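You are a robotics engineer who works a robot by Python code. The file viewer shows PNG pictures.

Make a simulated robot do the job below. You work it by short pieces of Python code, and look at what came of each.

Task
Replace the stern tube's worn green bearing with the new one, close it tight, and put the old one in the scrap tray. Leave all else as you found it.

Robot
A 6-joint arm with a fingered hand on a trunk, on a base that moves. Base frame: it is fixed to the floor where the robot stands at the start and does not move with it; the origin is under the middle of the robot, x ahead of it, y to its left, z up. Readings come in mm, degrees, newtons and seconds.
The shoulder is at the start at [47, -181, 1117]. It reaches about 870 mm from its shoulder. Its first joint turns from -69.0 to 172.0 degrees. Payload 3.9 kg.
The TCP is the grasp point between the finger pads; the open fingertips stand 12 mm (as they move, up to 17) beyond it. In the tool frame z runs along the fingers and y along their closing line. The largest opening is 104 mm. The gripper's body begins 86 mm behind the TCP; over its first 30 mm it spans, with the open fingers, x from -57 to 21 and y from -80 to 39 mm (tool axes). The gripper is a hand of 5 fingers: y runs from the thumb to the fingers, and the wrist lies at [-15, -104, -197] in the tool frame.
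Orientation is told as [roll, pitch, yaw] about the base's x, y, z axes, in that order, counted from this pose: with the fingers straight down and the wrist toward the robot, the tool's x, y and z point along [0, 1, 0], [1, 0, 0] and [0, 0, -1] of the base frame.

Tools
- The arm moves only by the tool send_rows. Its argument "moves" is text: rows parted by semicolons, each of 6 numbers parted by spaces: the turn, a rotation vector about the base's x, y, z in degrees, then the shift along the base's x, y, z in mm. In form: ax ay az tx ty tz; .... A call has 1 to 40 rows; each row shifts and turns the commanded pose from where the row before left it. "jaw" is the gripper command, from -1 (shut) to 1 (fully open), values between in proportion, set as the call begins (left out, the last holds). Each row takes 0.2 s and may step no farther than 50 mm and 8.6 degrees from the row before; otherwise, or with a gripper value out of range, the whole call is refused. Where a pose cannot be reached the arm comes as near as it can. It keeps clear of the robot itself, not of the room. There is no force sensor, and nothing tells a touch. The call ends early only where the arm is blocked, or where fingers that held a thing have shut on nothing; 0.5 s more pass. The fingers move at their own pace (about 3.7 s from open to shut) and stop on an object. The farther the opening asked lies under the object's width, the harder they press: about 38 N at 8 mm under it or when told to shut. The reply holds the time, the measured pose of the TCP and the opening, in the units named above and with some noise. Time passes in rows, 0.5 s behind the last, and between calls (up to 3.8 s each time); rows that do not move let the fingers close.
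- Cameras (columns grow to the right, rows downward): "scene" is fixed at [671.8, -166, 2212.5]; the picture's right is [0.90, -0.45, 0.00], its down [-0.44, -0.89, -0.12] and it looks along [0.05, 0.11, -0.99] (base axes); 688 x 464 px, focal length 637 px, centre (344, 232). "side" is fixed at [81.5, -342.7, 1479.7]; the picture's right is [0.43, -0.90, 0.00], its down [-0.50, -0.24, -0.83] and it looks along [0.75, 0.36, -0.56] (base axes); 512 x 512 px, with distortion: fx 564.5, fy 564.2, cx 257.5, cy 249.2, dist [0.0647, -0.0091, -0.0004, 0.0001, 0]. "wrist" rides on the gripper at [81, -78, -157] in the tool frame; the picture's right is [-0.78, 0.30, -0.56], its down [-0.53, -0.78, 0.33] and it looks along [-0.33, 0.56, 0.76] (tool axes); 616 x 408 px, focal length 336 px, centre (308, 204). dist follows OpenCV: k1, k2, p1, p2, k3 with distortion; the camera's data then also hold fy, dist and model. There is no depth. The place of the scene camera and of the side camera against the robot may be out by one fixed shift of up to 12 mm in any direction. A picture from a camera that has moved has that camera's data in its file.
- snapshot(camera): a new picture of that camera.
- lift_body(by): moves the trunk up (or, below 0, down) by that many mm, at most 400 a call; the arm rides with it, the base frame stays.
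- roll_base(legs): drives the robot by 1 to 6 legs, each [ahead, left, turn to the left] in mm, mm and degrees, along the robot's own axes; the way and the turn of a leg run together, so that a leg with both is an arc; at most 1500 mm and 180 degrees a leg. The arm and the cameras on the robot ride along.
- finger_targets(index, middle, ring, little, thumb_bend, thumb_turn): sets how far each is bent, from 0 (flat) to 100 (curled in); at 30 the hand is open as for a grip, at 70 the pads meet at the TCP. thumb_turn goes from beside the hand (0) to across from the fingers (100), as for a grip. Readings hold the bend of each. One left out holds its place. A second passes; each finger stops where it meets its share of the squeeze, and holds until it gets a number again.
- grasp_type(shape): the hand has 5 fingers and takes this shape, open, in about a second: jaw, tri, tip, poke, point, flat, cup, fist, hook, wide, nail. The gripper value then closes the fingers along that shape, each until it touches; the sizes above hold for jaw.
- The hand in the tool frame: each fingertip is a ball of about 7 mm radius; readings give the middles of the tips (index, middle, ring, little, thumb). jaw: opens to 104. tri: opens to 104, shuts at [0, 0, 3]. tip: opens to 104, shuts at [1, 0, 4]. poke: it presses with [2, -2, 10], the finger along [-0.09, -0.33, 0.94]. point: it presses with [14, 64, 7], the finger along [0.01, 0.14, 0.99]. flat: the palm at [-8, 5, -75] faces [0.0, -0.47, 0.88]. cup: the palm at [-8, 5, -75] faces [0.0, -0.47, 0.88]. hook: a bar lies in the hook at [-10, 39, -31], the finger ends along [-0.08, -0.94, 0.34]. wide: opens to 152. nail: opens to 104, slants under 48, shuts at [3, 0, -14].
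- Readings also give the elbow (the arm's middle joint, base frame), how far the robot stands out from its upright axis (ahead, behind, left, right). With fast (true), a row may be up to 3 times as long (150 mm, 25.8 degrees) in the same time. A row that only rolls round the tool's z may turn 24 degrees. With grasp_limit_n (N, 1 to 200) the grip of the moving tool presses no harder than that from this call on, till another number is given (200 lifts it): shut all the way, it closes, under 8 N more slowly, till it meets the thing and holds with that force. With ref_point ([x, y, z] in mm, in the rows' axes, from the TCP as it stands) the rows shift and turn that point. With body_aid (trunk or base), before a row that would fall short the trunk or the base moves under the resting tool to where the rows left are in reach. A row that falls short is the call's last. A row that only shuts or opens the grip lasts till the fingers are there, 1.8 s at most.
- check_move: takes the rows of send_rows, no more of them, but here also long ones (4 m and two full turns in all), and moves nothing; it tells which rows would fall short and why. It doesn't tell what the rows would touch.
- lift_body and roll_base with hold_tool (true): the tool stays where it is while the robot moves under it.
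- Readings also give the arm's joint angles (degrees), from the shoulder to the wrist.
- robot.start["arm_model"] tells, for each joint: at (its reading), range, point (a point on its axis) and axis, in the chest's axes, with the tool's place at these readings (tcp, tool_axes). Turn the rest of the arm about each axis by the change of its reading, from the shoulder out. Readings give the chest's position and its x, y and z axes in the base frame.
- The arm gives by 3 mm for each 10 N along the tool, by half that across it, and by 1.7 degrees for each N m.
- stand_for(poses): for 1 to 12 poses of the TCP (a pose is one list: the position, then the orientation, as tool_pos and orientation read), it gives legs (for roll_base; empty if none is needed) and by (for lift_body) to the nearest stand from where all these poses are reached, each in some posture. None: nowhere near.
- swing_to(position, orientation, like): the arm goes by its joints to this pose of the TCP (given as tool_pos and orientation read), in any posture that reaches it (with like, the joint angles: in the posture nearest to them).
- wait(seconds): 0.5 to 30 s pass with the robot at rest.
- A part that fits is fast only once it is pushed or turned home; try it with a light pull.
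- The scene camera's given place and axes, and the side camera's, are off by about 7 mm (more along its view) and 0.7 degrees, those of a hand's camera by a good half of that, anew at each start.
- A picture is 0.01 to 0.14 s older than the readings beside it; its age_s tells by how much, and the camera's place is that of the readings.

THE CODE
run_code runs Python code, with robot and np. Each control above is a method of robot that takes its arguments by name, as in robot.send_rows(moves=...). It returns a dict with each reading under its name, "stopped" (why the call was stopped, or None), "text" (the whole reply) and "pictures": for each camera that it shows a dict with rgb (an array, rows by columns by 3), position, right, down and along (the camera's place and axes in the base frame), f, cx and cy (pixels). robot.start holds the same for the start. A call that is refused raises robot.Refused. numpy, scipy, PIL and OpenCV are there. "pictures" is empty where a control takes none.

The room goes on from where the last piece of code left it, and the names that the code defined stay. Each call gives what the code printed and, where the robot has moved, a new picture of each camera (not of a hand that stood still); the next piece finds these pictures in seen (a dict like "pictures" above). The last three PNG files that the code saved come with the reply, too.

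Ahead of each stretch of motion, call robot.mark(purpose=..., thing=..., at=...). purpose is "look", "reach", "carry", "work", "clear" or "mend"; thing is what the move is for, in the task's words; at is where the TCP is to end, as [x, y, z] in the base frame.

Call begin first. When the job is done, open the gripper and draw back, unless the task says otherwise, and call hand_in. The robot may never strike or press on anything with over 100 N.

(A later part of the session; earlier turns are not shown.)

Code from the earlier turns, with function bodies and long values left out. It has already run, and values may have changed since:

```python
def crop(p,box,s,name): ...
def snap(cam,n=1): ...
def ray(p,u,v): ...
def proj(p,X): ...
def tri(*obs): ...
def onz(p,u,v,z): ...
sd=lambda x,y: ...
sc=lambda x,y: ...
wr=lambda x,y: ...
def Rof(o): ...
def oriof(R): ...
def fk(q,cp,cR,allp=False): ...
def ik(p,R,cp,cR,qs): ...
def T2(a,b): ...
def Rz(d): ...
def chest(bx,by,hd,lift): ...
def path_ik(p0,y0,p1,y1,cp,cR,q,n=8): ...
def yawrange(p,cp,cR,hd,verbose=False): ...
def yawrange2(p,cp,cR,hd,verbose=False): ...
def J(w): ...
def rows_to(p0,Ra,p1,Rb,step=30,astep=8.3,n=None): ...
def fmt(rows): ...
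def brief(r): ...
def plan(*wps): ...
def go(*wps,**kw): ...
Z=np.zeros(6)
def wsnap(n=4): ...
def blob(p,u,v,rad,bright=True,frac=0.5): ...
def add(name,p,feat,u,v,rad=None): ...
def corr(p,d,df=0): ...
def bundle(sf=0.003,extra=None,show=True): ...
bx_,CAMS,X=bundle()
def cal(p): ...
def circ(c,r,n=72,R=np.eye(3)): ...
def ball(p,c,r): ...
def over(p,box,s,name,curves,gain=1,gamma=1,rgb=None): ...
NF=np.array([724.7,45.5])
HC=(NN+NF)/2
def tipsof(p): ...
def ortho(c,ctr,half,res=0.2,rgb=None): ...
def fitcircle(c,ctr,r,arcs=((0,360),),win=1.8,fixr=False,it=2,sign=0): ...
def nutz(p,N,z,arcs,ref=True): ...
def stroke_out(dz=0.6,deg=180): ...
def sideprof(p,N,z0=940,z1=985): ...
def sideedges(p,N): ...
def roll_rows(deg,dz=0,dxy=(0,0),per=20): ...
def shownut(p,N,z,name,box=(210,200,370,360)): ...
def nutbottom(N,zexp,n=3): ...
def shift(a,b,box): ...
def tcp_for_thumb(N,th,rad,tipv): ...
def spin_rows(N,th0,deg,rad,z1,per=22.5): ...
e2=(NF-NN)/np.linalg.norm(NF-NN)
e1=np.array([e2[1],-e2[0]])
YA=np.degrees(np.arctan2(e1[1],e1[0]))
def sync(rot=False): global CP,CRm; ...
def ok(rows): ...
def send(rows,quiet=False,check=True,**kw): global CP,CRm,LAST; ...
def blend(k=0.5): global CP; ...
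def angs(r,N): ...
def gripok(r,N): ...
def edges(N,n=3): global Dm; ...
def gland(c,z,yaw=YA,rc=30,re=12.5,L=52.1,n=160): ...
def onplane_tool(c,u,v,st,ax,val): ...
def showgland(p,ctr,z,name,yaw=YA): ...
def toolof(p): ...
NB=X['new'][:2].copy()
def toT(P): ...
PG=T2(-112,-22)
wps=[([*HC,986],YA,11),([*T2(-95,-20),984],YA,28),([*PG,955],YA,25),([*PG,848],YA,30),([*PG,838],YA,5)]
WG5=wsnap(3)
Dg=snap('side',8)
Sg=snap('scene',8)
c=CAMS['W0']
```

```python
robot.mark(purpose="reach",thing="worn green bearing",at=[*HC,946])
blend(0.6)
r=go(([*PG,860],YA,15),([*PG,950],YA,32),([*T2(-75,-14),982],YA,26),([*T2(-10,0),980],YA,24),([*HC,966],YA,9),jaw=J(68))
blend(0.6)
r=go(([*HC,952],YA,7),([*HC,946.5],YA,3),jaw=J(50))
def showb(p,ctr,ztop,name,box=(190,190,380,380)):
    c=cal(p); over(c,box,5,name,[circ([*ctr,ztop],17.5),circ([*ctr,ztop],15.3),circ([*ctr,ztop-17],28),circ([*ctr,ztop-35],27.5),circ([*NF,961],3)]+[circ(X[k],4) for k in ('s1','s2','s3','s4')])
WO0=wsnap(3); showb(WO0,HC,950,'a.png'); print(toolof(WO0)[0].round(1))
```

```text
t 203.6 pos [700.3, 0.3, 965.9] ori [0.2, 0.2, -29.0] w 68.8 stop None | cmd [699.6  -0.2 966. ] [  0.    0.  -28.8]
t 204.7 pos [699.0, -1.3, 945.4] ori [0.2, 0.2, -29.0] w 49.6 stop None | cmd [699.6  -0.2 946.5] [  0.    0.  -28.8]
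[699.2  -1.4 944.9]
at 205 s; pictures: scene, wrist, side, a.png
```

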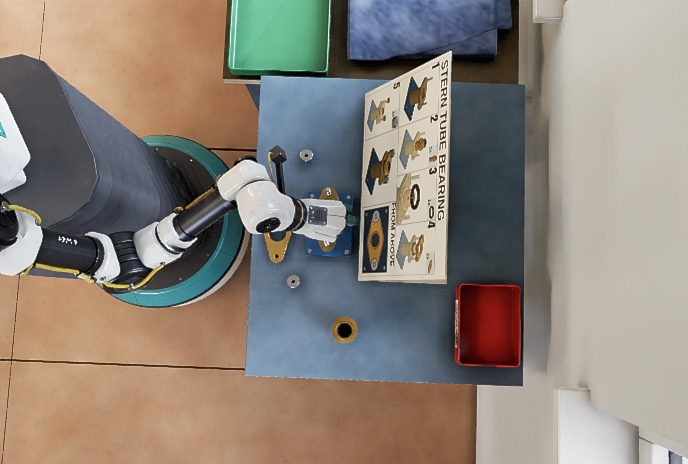

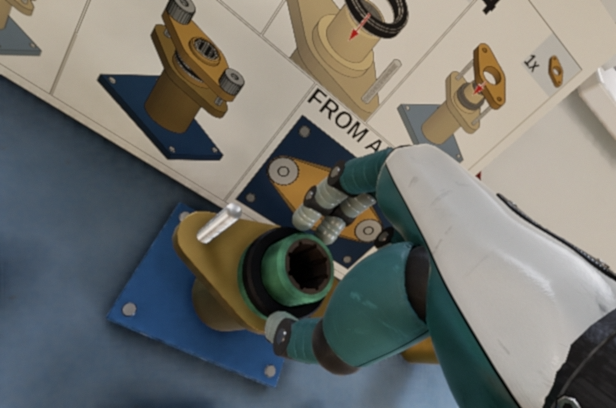

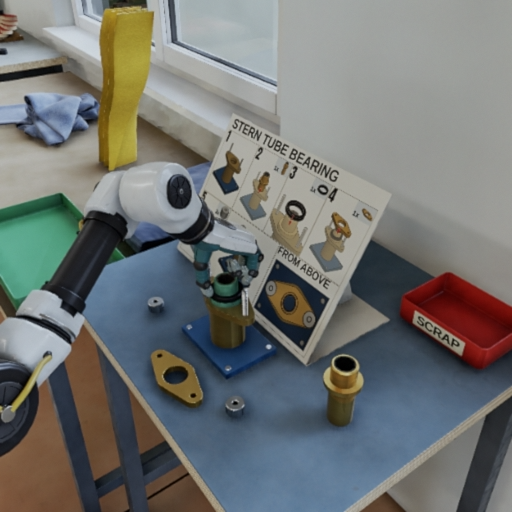

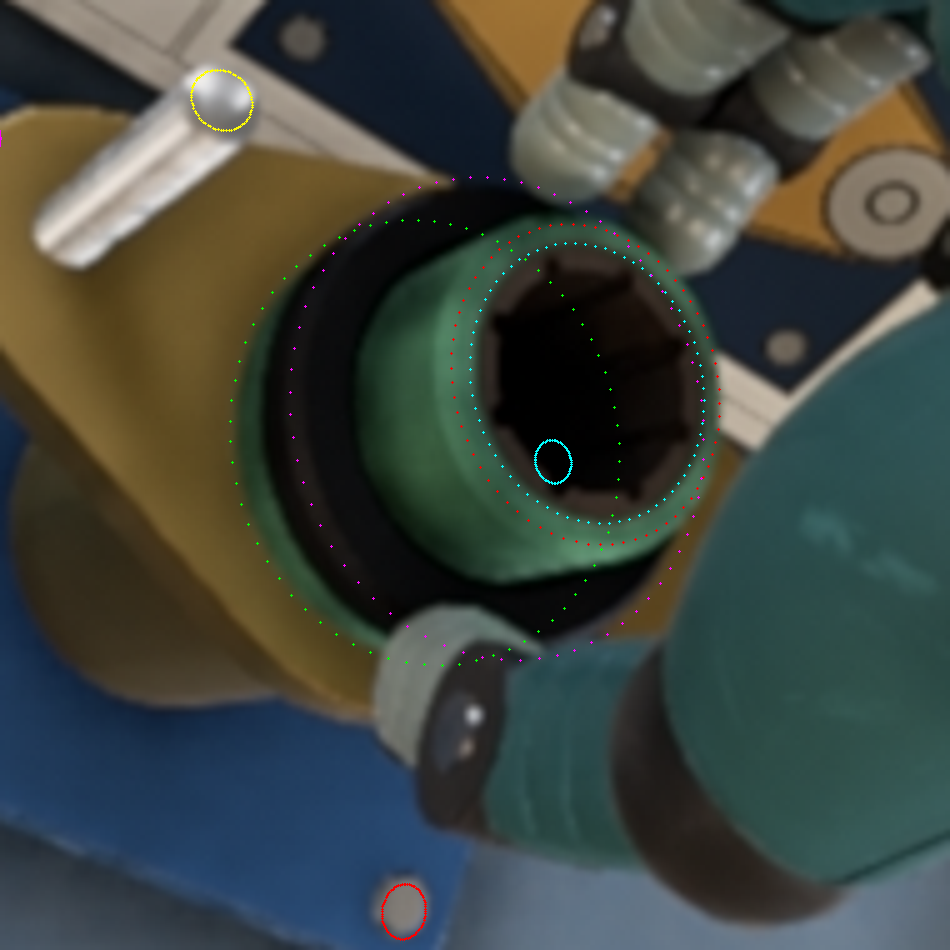

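```python
blend(0.7)
r=send(plan(([*HC,946.2],YA))+[Z]*4,jaw=J(18),grasp_limit_n=20); print(angs(r,HC))
WO1=wsnap(3); showb(WO1,HC,950,'a.png')
PO=T2(150,-232)
robot.mark(purpose="work",thing="pull the worn bearing out of the tube",at=[*HC,1030])
r=send([np.array([0,0,0,0,0,2.5])]*4); print(angs(r,HC))
WO2=wsnap(3); showb(WO2,HC,960,'b.png')
Dm=snap('side',3); crop(Dm,(180,230,280,335),9,'c.png')
```

```text
t 206.2 pos [700.1, 0.2, 947.3] ori [0.2, 0.0, -28.9] w 32.7 stop None | cmd [699.6  -0.2 946.2] [  0.    0.  -28.8]
('nut in tool', array([-0.6, -0.2]), 'ang', array([ 22., -17., 179.]), 'rad', array([26.1, 28.3, 23.9]), [[9.2, 23.9, 4.1], [-8.9, 26.8, 5.4], [0.0, -24.1, 2.7]], [56.0, 54.0, 100.0, 100.0, 58.0, 100.0])
t 207.4 pos [699.3, -1.3, 954.3] ori [0.3, 0.1, -29.1] w 32.7 stop None | cmd [699.6  -0.2 956.2] [  0.    0.  -28.8]
('nut in tool', array([ 1.1, -0.3]), 'ang', array([  19.,  -20., -177.]), 'rad', array([25.5, 30.5, 23.9]), [[9.2, 23.9, 4.1], [-9.2, 28.4, 4.5], [0.0, -24.1, 2.7]], [56.0, 54.0, 100.0, 100.0, 58.0, 100.0])
at 207 s; pictures: scene, wrist, side, a.png, b.png, c.png
```

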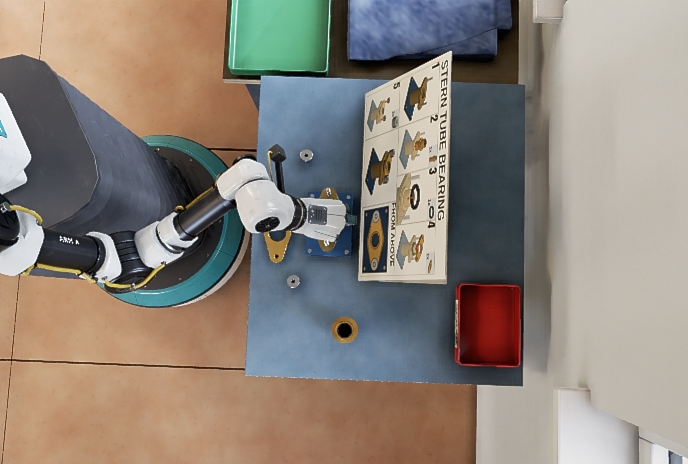

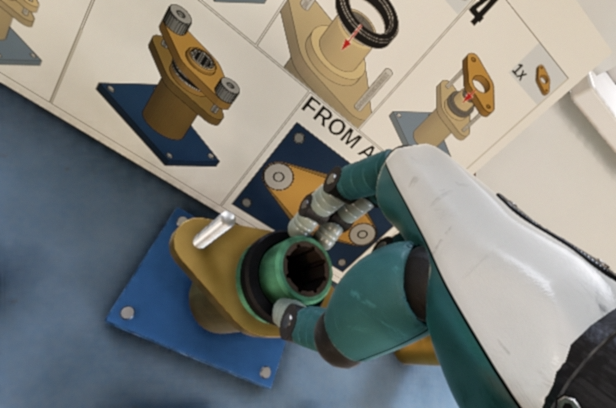

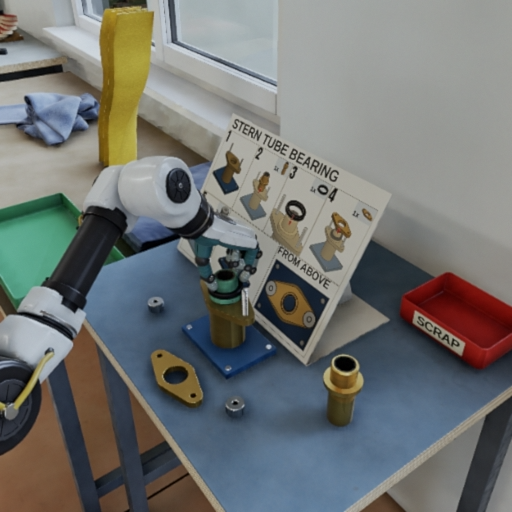

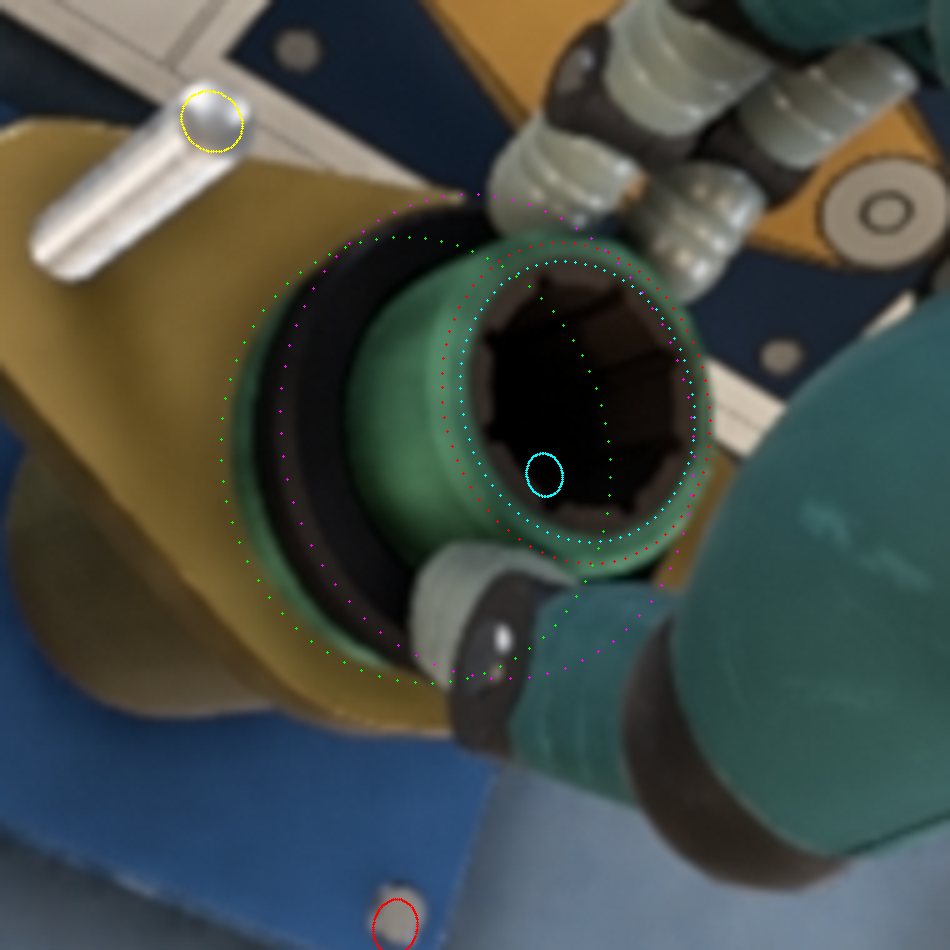

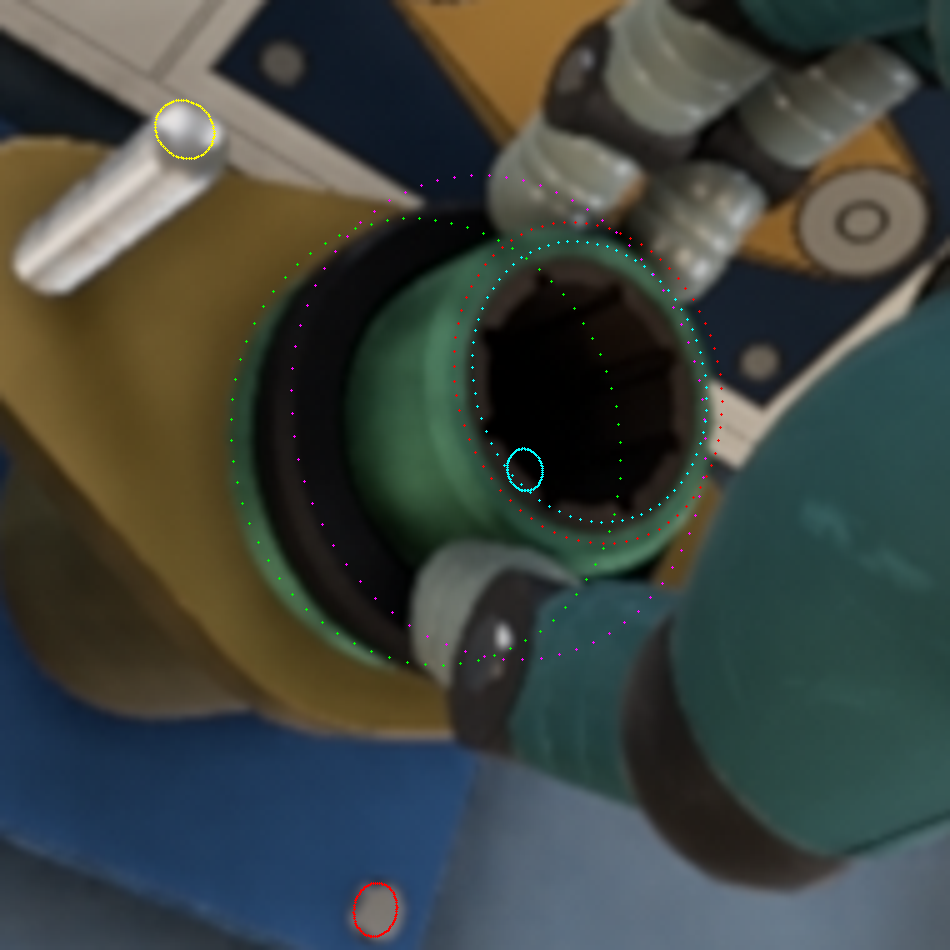

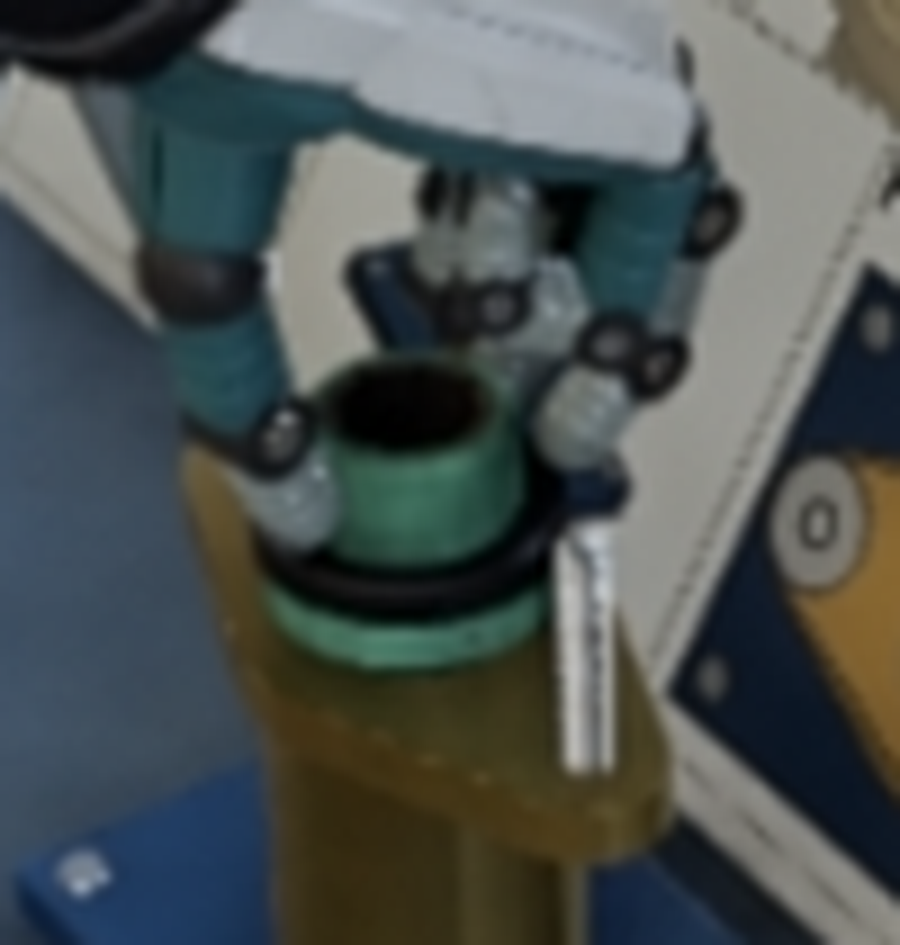

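```python
r=send([np.array([0,0,0,0,0,2.5])]*4,jaw=-1); print(angs(r,HC))
WO2=wsnap(3); showb(WO2,HC,968,'b.png')
```

```text
t 208.5 pos [699.7, -0.4, 962.5] ori [0.3, 0.1, -29.1] w 31.9 stop None | cmd [699.6  -0.2 966.2] [  0.    0.  -28.8]
('nut in tool', array([ 0.1, -0.2]), 'ang', array([  21.,  -18., -180.]), 'rad', array([26.4, 30.1, 23.9]), [[9.5, 24.5, 3.8], [-9.2, 28.4, 4.5], [0.0, -24.1, 2.7]], [56.0, 54.0, 100.0, 100.0, 58.0, 100.0])
at 210 s; pictures: scene, wrist, side, b.png
```

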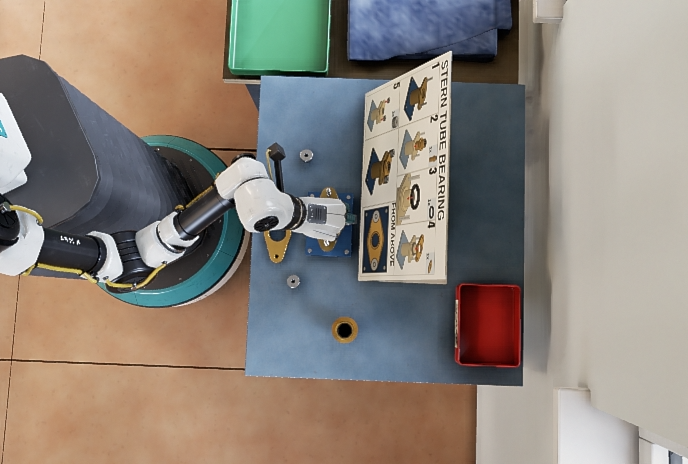

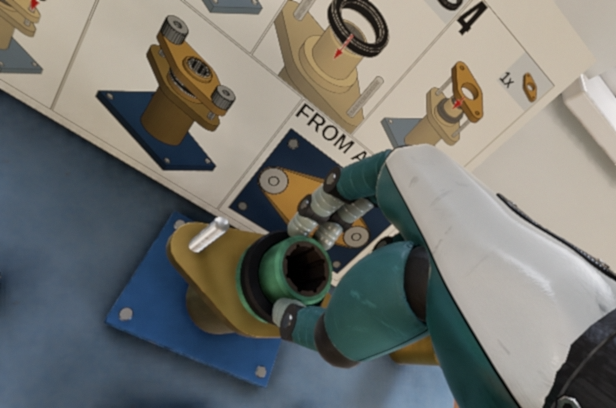

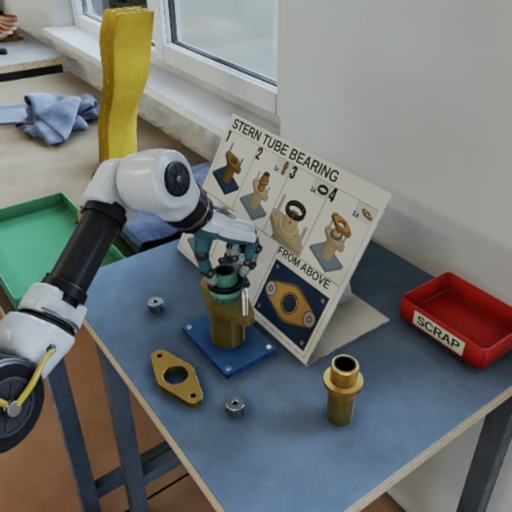

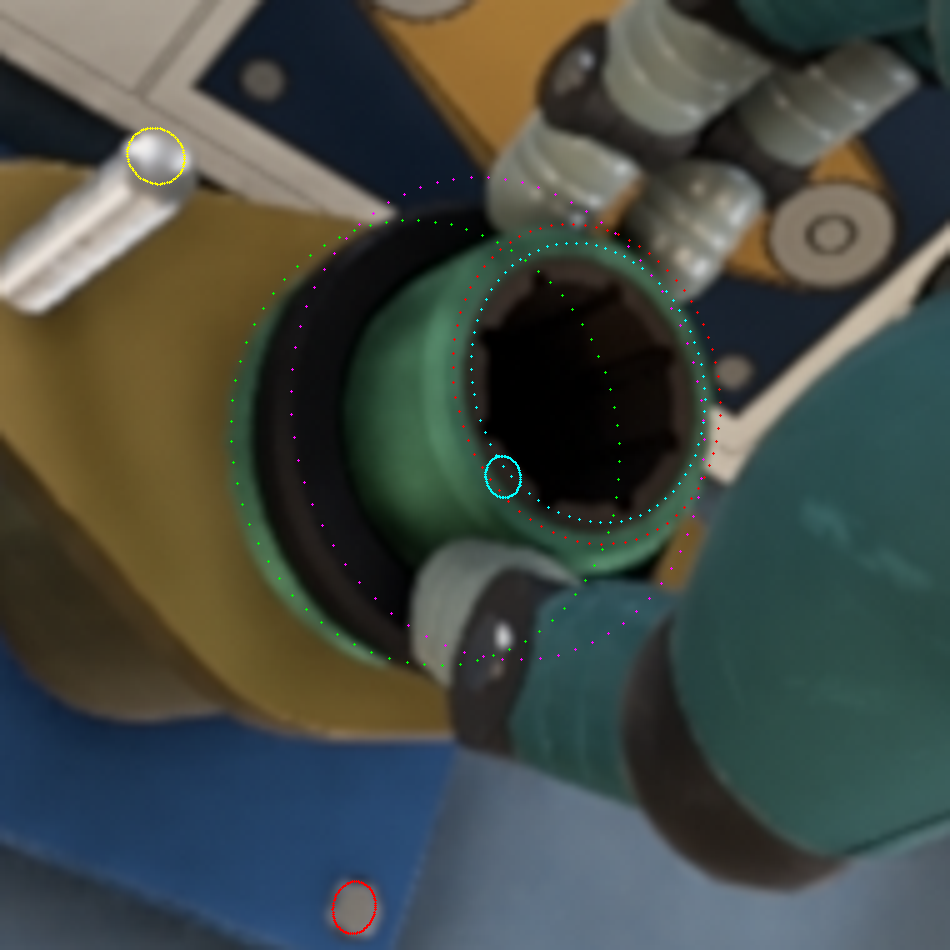

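```python
LAST=robot.finger_targets(index=66,middle=66,thumb_bend=66); r=LAST; brief(r); print(angs(r,HC))
WO3=wsnap(3); showb(WO3,HC,966,'b.png')
```

```text
t 213.0 pos [698.7, 1.0, 965.5] ori [0.3, 0.2, -28.9] w 32.6 stop None | cmd [699.6  -0.2 966.2] [  0.    0.  -28.8]
('nut in tool', array([-0.6,  1.4]), 'ang', array([  10.,  -21., -177.]), 'rad', array([25.7, 29. , 23.6]), [[3.8, 26.7, 6.6], [-11.1, 28.4, 3.9], [-1.7, -22.2, 6.6]], [53.0, 54.0, 100.0, 100.0, 68.0, 100.0])
at 213 s; pictures: scene, wrist, side, b.png
```

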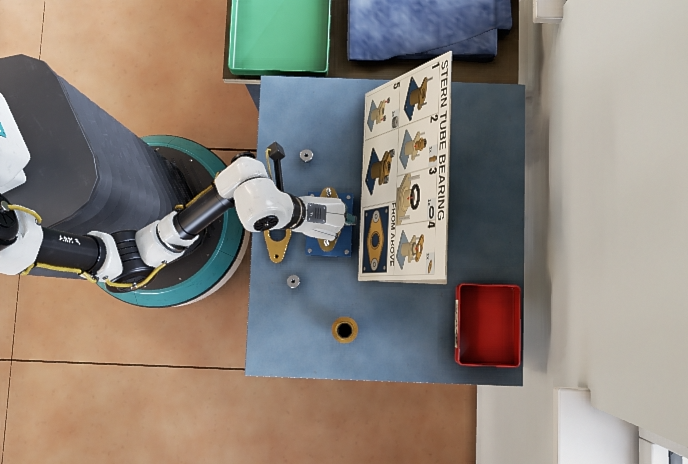

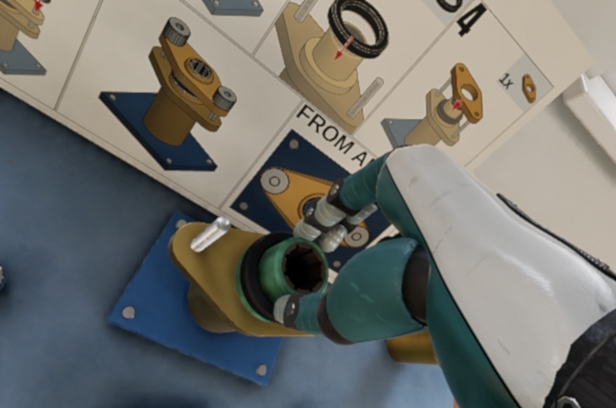

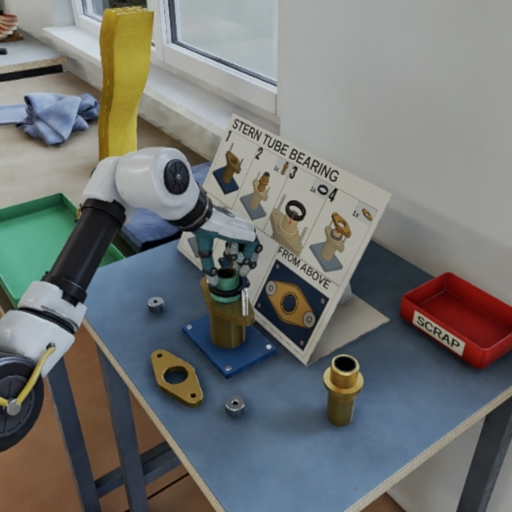

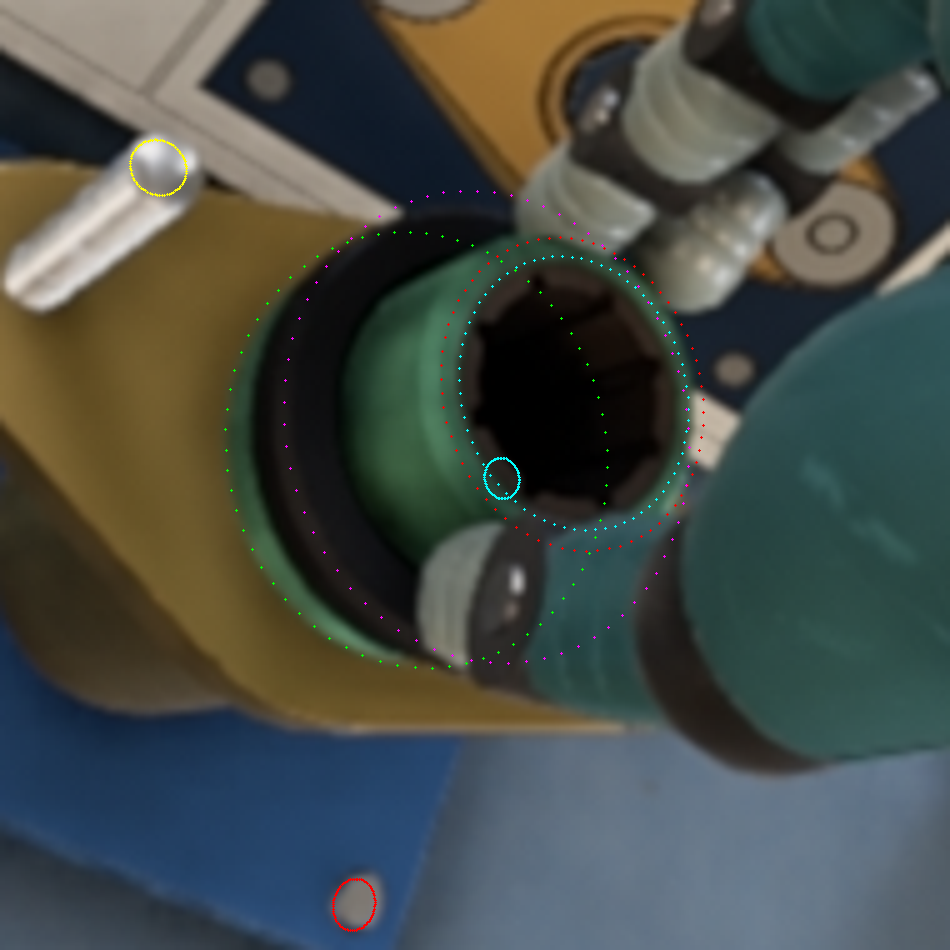

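```python
r=send([np.array([0,0,0,0,0,6.])]*7); print(angs(r,HC))
WO4=wsnap(3); showb(WO4,HC,1006,'b.png'); print(shift(WO3,WO4,(275,238,325,290)))
Dm=snap('side',3); over(CAMS['D'],(180,210,280,335),8,'c.png',[circ([*HC,1006],17.5),circ([*HC,971],27.5),circ([*HC,915],19.5)],rgb=Dm['rgb'],gamma=.8)
```

```text
t 214.7 pos [700.3, 1.2, 1007.5] ori [0.2, 0.2, -28.9] w 15.0 stop None | cmd [ 699.6   -0.2 1008.2] [  0.    0.  -28.8]
('nut in tool', array([-1.6,  0.1]), 'ang', array([ 17., -19., 179.]), 'rad', array([20.2, 29.9, 10.9]), [[4.4, 19.4, 5.7], [-11.1, 28.4, 3.9], [-1.3, -10.8, 4.3]], [59.0, 54.0, 100.0, 100.0, 72.0, 100.0])
(array([8.45, 2.9 ], dtype=float32), 0.296)
at 215 s; pictures: scene, wrist, side, b.png, c.png
```

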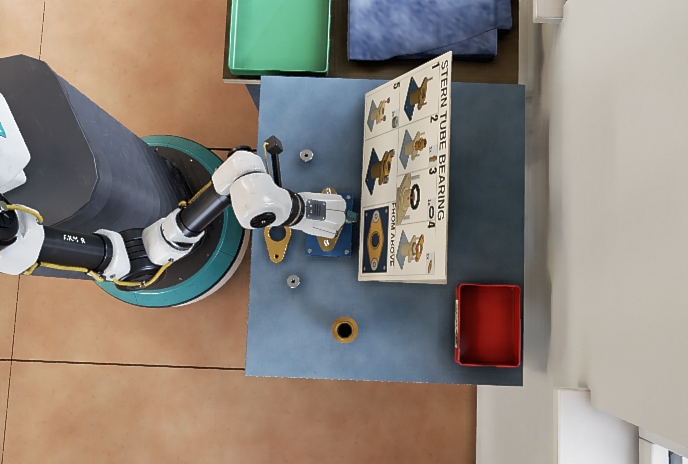

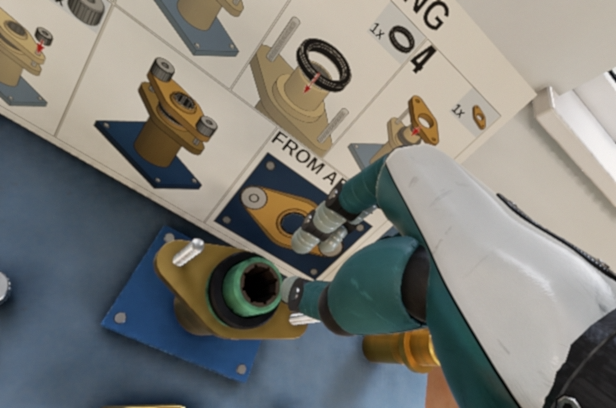

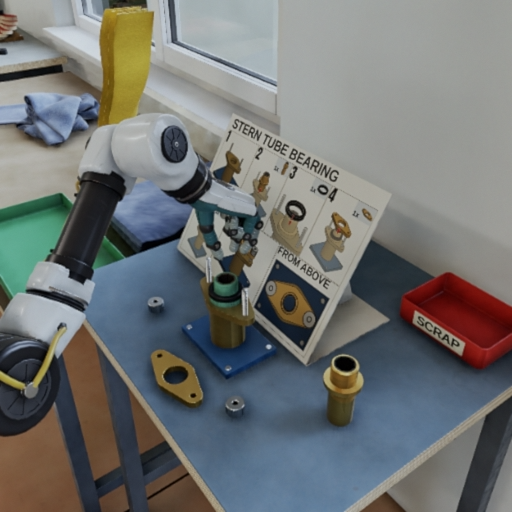

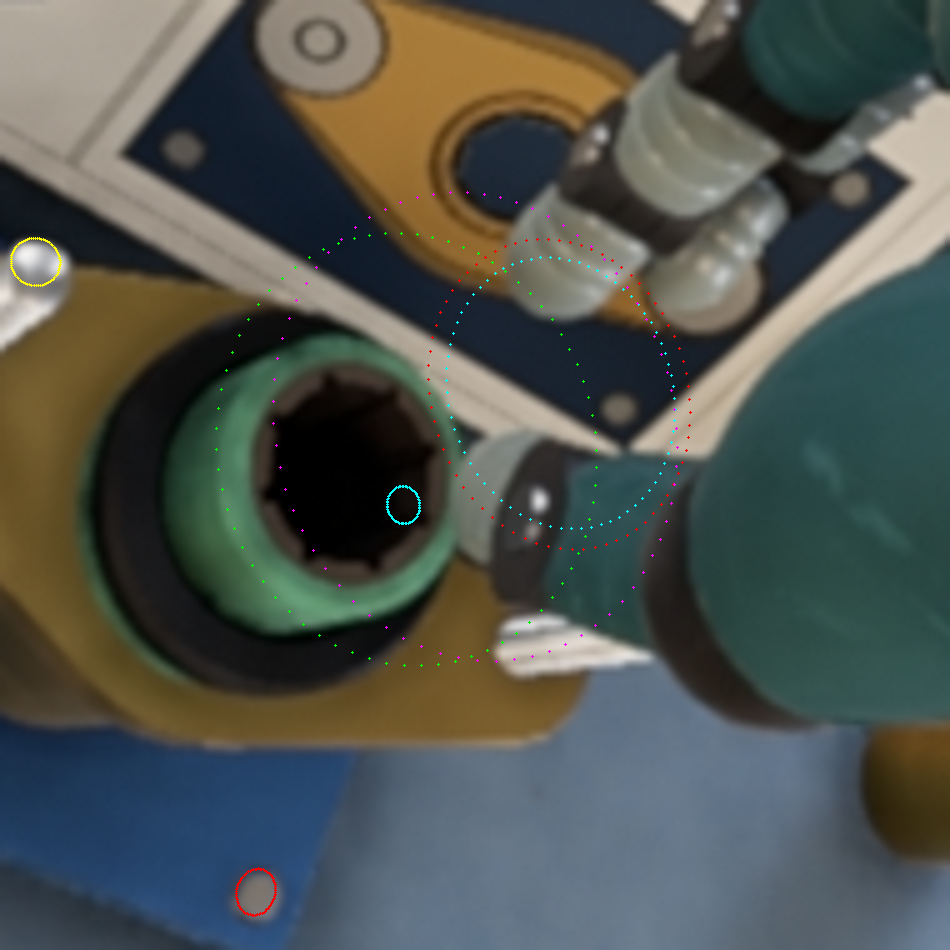

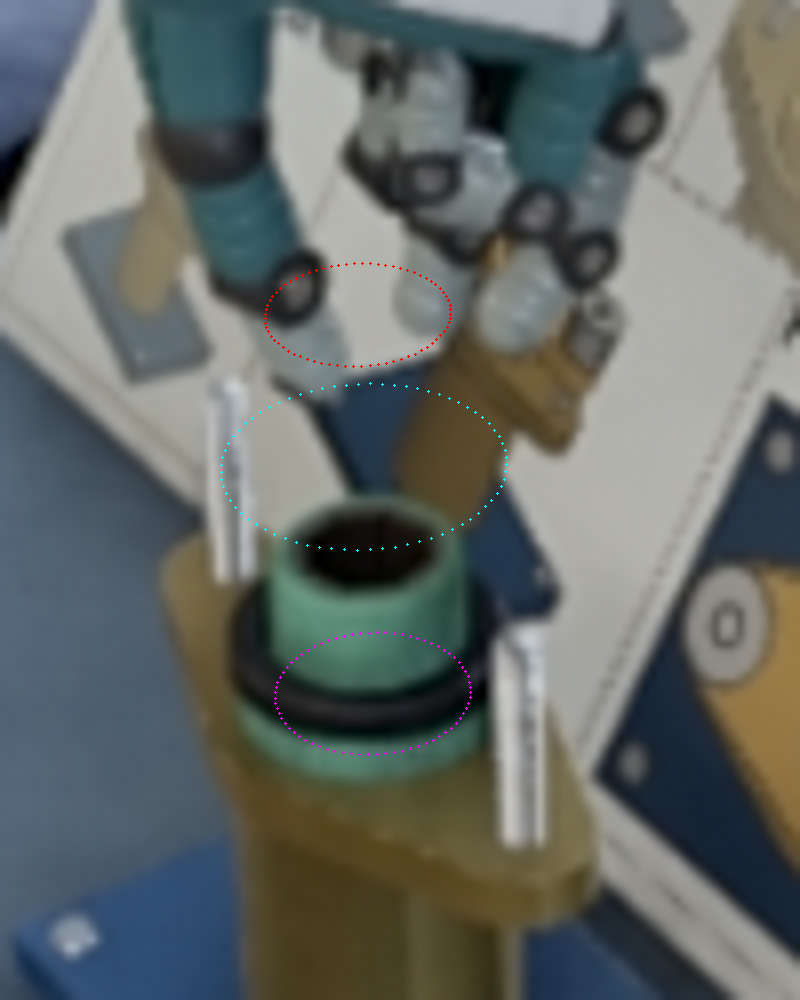

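```python
robot.mark(purpose="mend",thing="worn green bearing, slipped back into the tube",at=[*HC,946])
blend(0.6)
r=go(([*HC,964],YA,9),jaw=J(46)); print(angs(r,HC))
blend(0.6)
r=go(([*HC,952],YA,6),([*HC,946.6],YA,3)); print(angs(r,HC))
WO5=wsnap(3); showb(WO5,HC,950,'b.png'); print(toolof(WO5)[0].round(1))
```

```text
t 216.1 pos [697.2, -0.9, 964.1] ori [0.2, 0.2, -28.9] w 43.7 stop None | cmd [699.6  -0.2 964. ] [  0.    0.  -28.8]
('nut in tool', array([1.8, 1.8]), 'ang', array([  15.,  -21., -176.]), 'rad', array([29.2, 30.3, 32.6]), [[9.2, 30.0, 3.6], [-8.9, 30.1, 4.0], [-0.5, -30.8, 3.7]], [52.0, 52.0, 95.0, 96.0, 53.0, 100.0])
t 217.6 pos [699.3, -0.6, 946.5] ori [0.2, 0.2, -28.9] w 43.7 stop None | cmd [699.6  -0.2 946.6] [  0.    0.  -28.8]
('nut in tool', array([0.5, 0.1]), 'ang', array([  16.,  -17., -178.]), 'rad', array([31.2, 31.5, 30.9]), [[9.2, 30.0, 3.6], [-8.9, 30.1, 4.0], [-0.5, -30.8, 3.7]], [52.0, 52.0, 95.0, 96.0, 53.0, 100.0])
[699.8  -1.7 945.8]
at 218 s; pictures: scene, wrist, side, b.png
```

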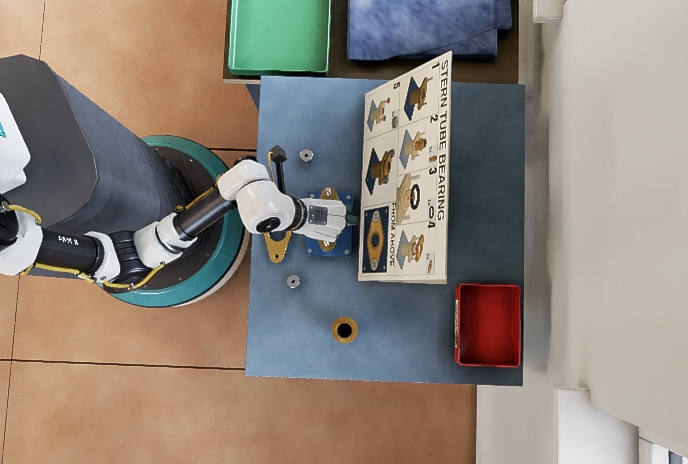

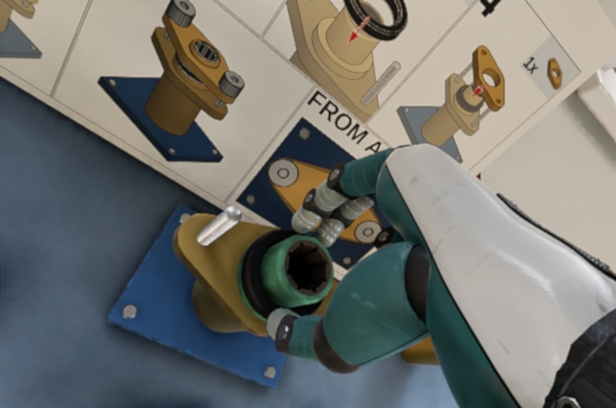

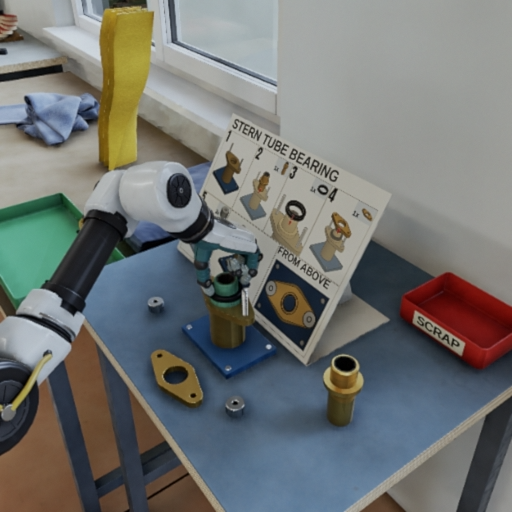

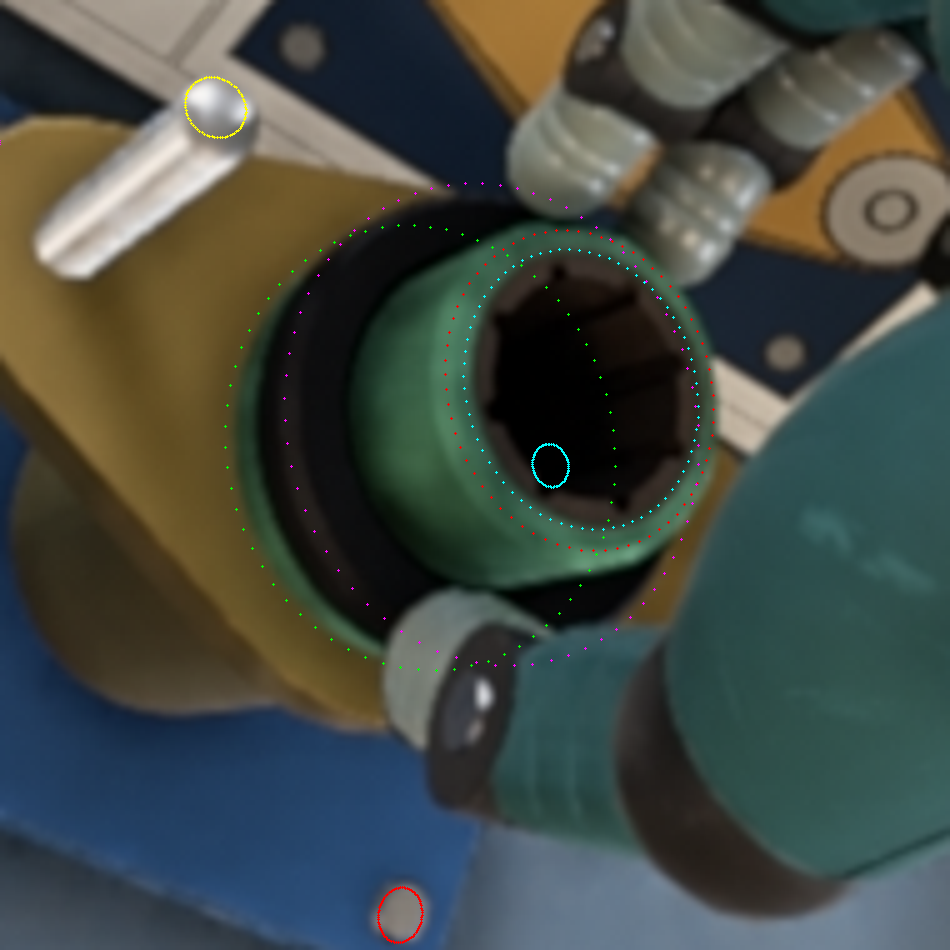

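```python
r=send([Z],jaw=J(35)); print(angs(r,HC))
r=send([Z]*2,jaw=J(20),grasp_limit_n=20); print(angs(r,HC))
WO6=wsnap(3); showb(WO6,HC,950,'b.png'); print(toolof(WO6)[0].round(1))
Dm=snap('side',3); crop(Dm,(180,230,280,335),9,'c.png')
```

```text
t 218.8 pos [698.8, -0.5, 946.9] ori [0.2, 0.2, -28.9] w 33.6 stop None | cmd [699.6  -0.2 946.6] [  0.    0.  -28.8]
('nut in tool', array([0.6, 0.6]), 'ang', array([  20.,  -21., -179.]), 'rad', array([25.8, 23.5, 24.6]), [[9.6, 24.7, 4.0], [-7.6, 22.6, 3.1], [0.2, -24.0, 2.8]], [57.0, 58.0, 99.0, 100.0, 57.0, 100.0])
t 219.7 pos [698.9, -0.4, 946.9] ori [0.2, 0.2, -28.9] w 30.9 stop None | cmd [699.6  -0.2 946.6] [  0.    0.  -28.8]
('nut in tool', array([0.5, 0.5]), 'ang', array([  21.,  -25., -179.]), 'rad', array([23.7, 23.4, 24.5]), [[9.1, 22.6, 4.6], [-9.2, 21.8, 2.9], [0.2, -24.0, 2.8]], [58.0, 59.0, 100.0, 100.0, 58.0, 100.0])
[699.5  -1.5 946.2]
at 220 s; pictures: scene, wrist, side, b.png, c.png
```

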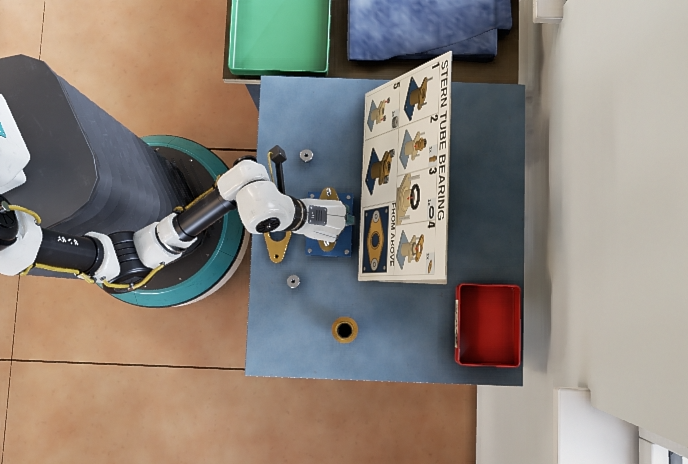

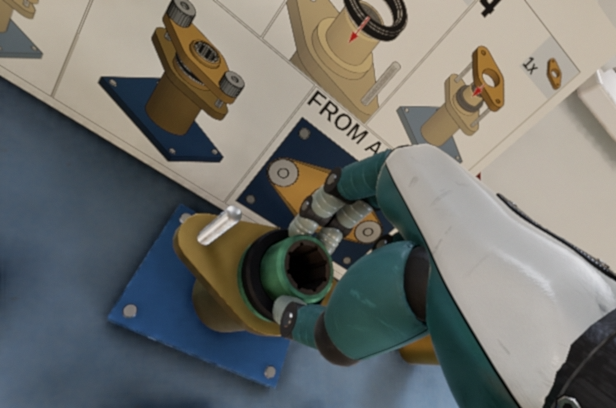

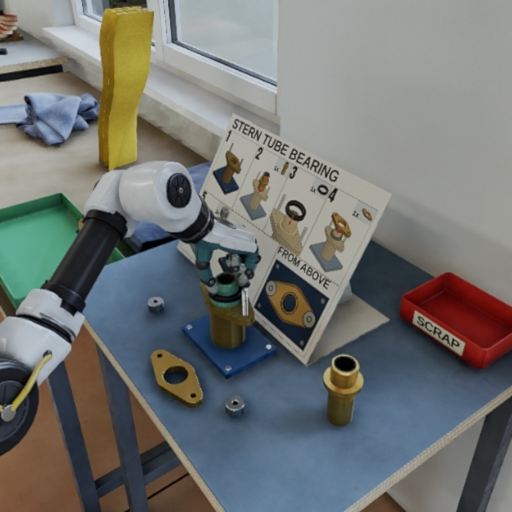

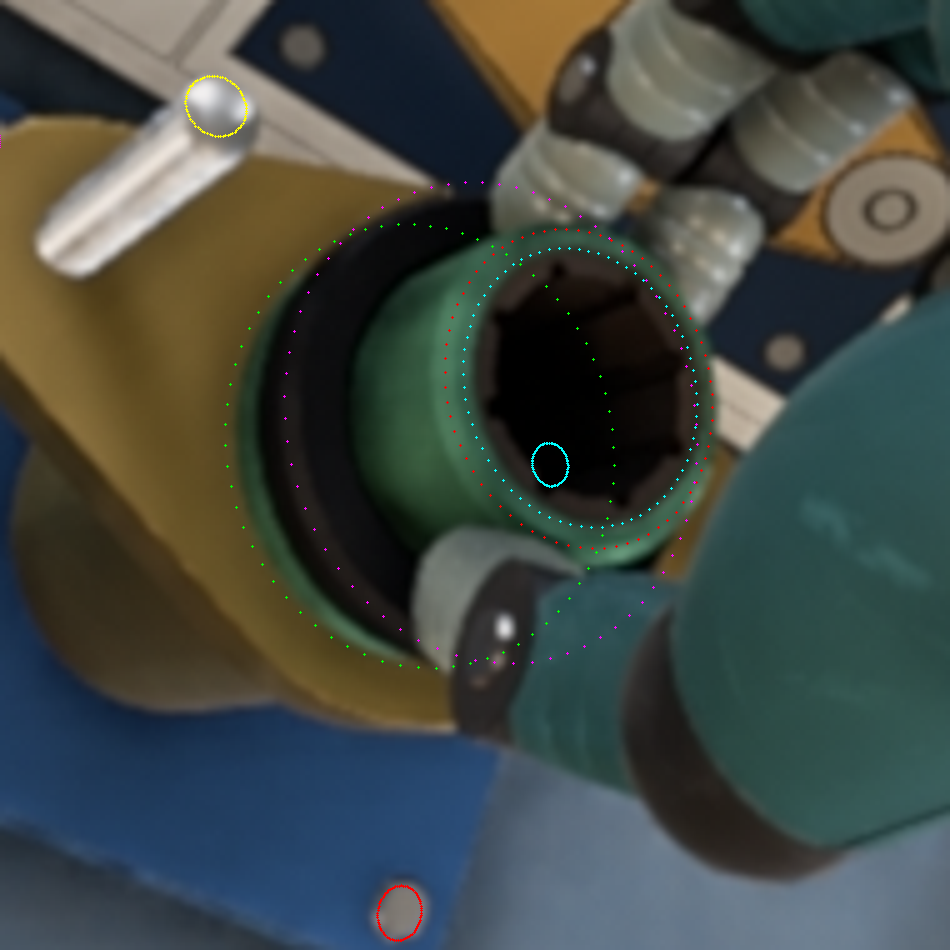

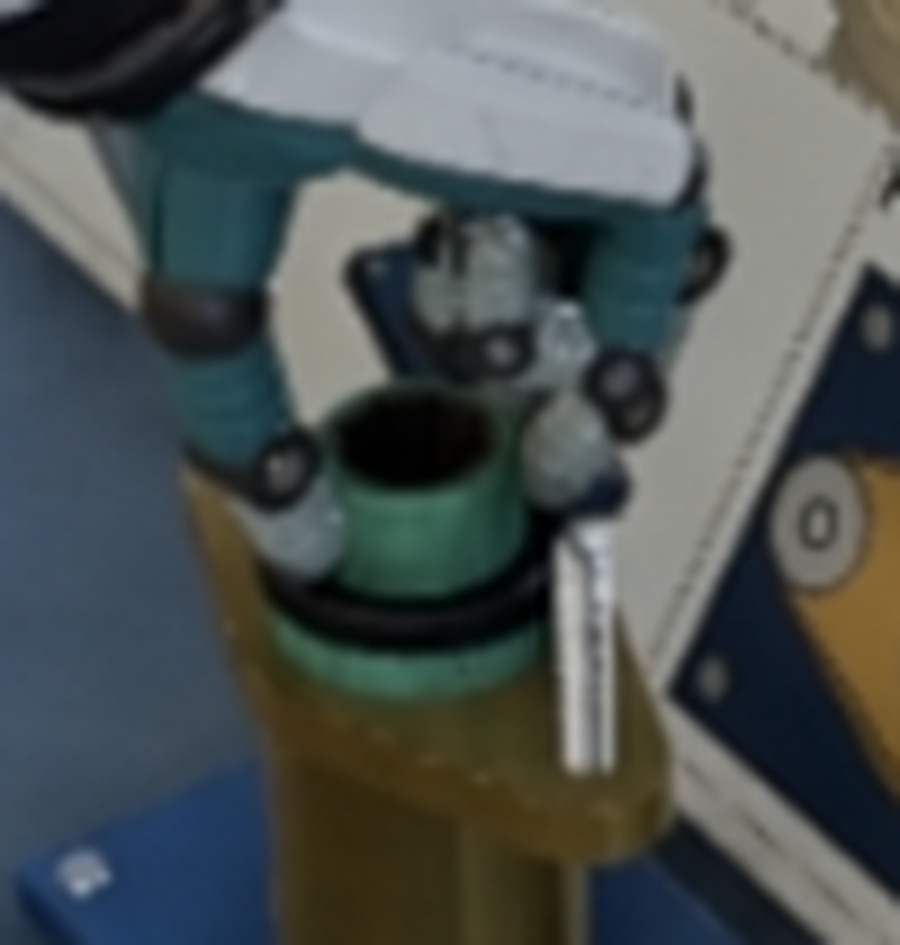

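```python
robot.mark(purpose="work",thing="pull the worn bearing out of the tube",at=[*HC,1030])
r=send([np.array([0,0,0,0.15,0.25,3.])]*2+[np.array([0,0,0,0,0,7.])]*7); print(angs(r,HC))
WO7=wsnap(3); showb(WO7,HC,1004,'b.png'); print(shift(WO6,WO7,(285,242,328,290)))
Dm=snap('side',3); over(CAMS['D'],(180,210,280,335),8,'c.png',[circ([*HC,1004],17.5),circ([*HC,969],27.5),circ([*HC,915],19.5)],rgb=Dm['rgb'],gamma=.8)
```

```text
t 222.1 pos [702.0, -0.3, 1002.4] ori [0.2, 0.4, -28.9] w 28.6 stop None | cmd [ 699.9    0.3 1001.6] [  0.    0.  -28.8]
('nut in tool', array([-1.1, -2.1]), 'ang', array([ 22., -18., 175.]), 'rad', array([26.8, 25.4, 19.2]), [[9.1, 22.6, 4.6], [-8.9, 22.0, 3.9], [0.6, -21.3, 3.3]], [57.0, 58.0, 100.0, 100.0, 59.0, 100.0])
(array([-0.86, -0.52], dtype=float32), 0.991)
at 222 s; pictures: scene, wrist, side, b.png, c.png
```

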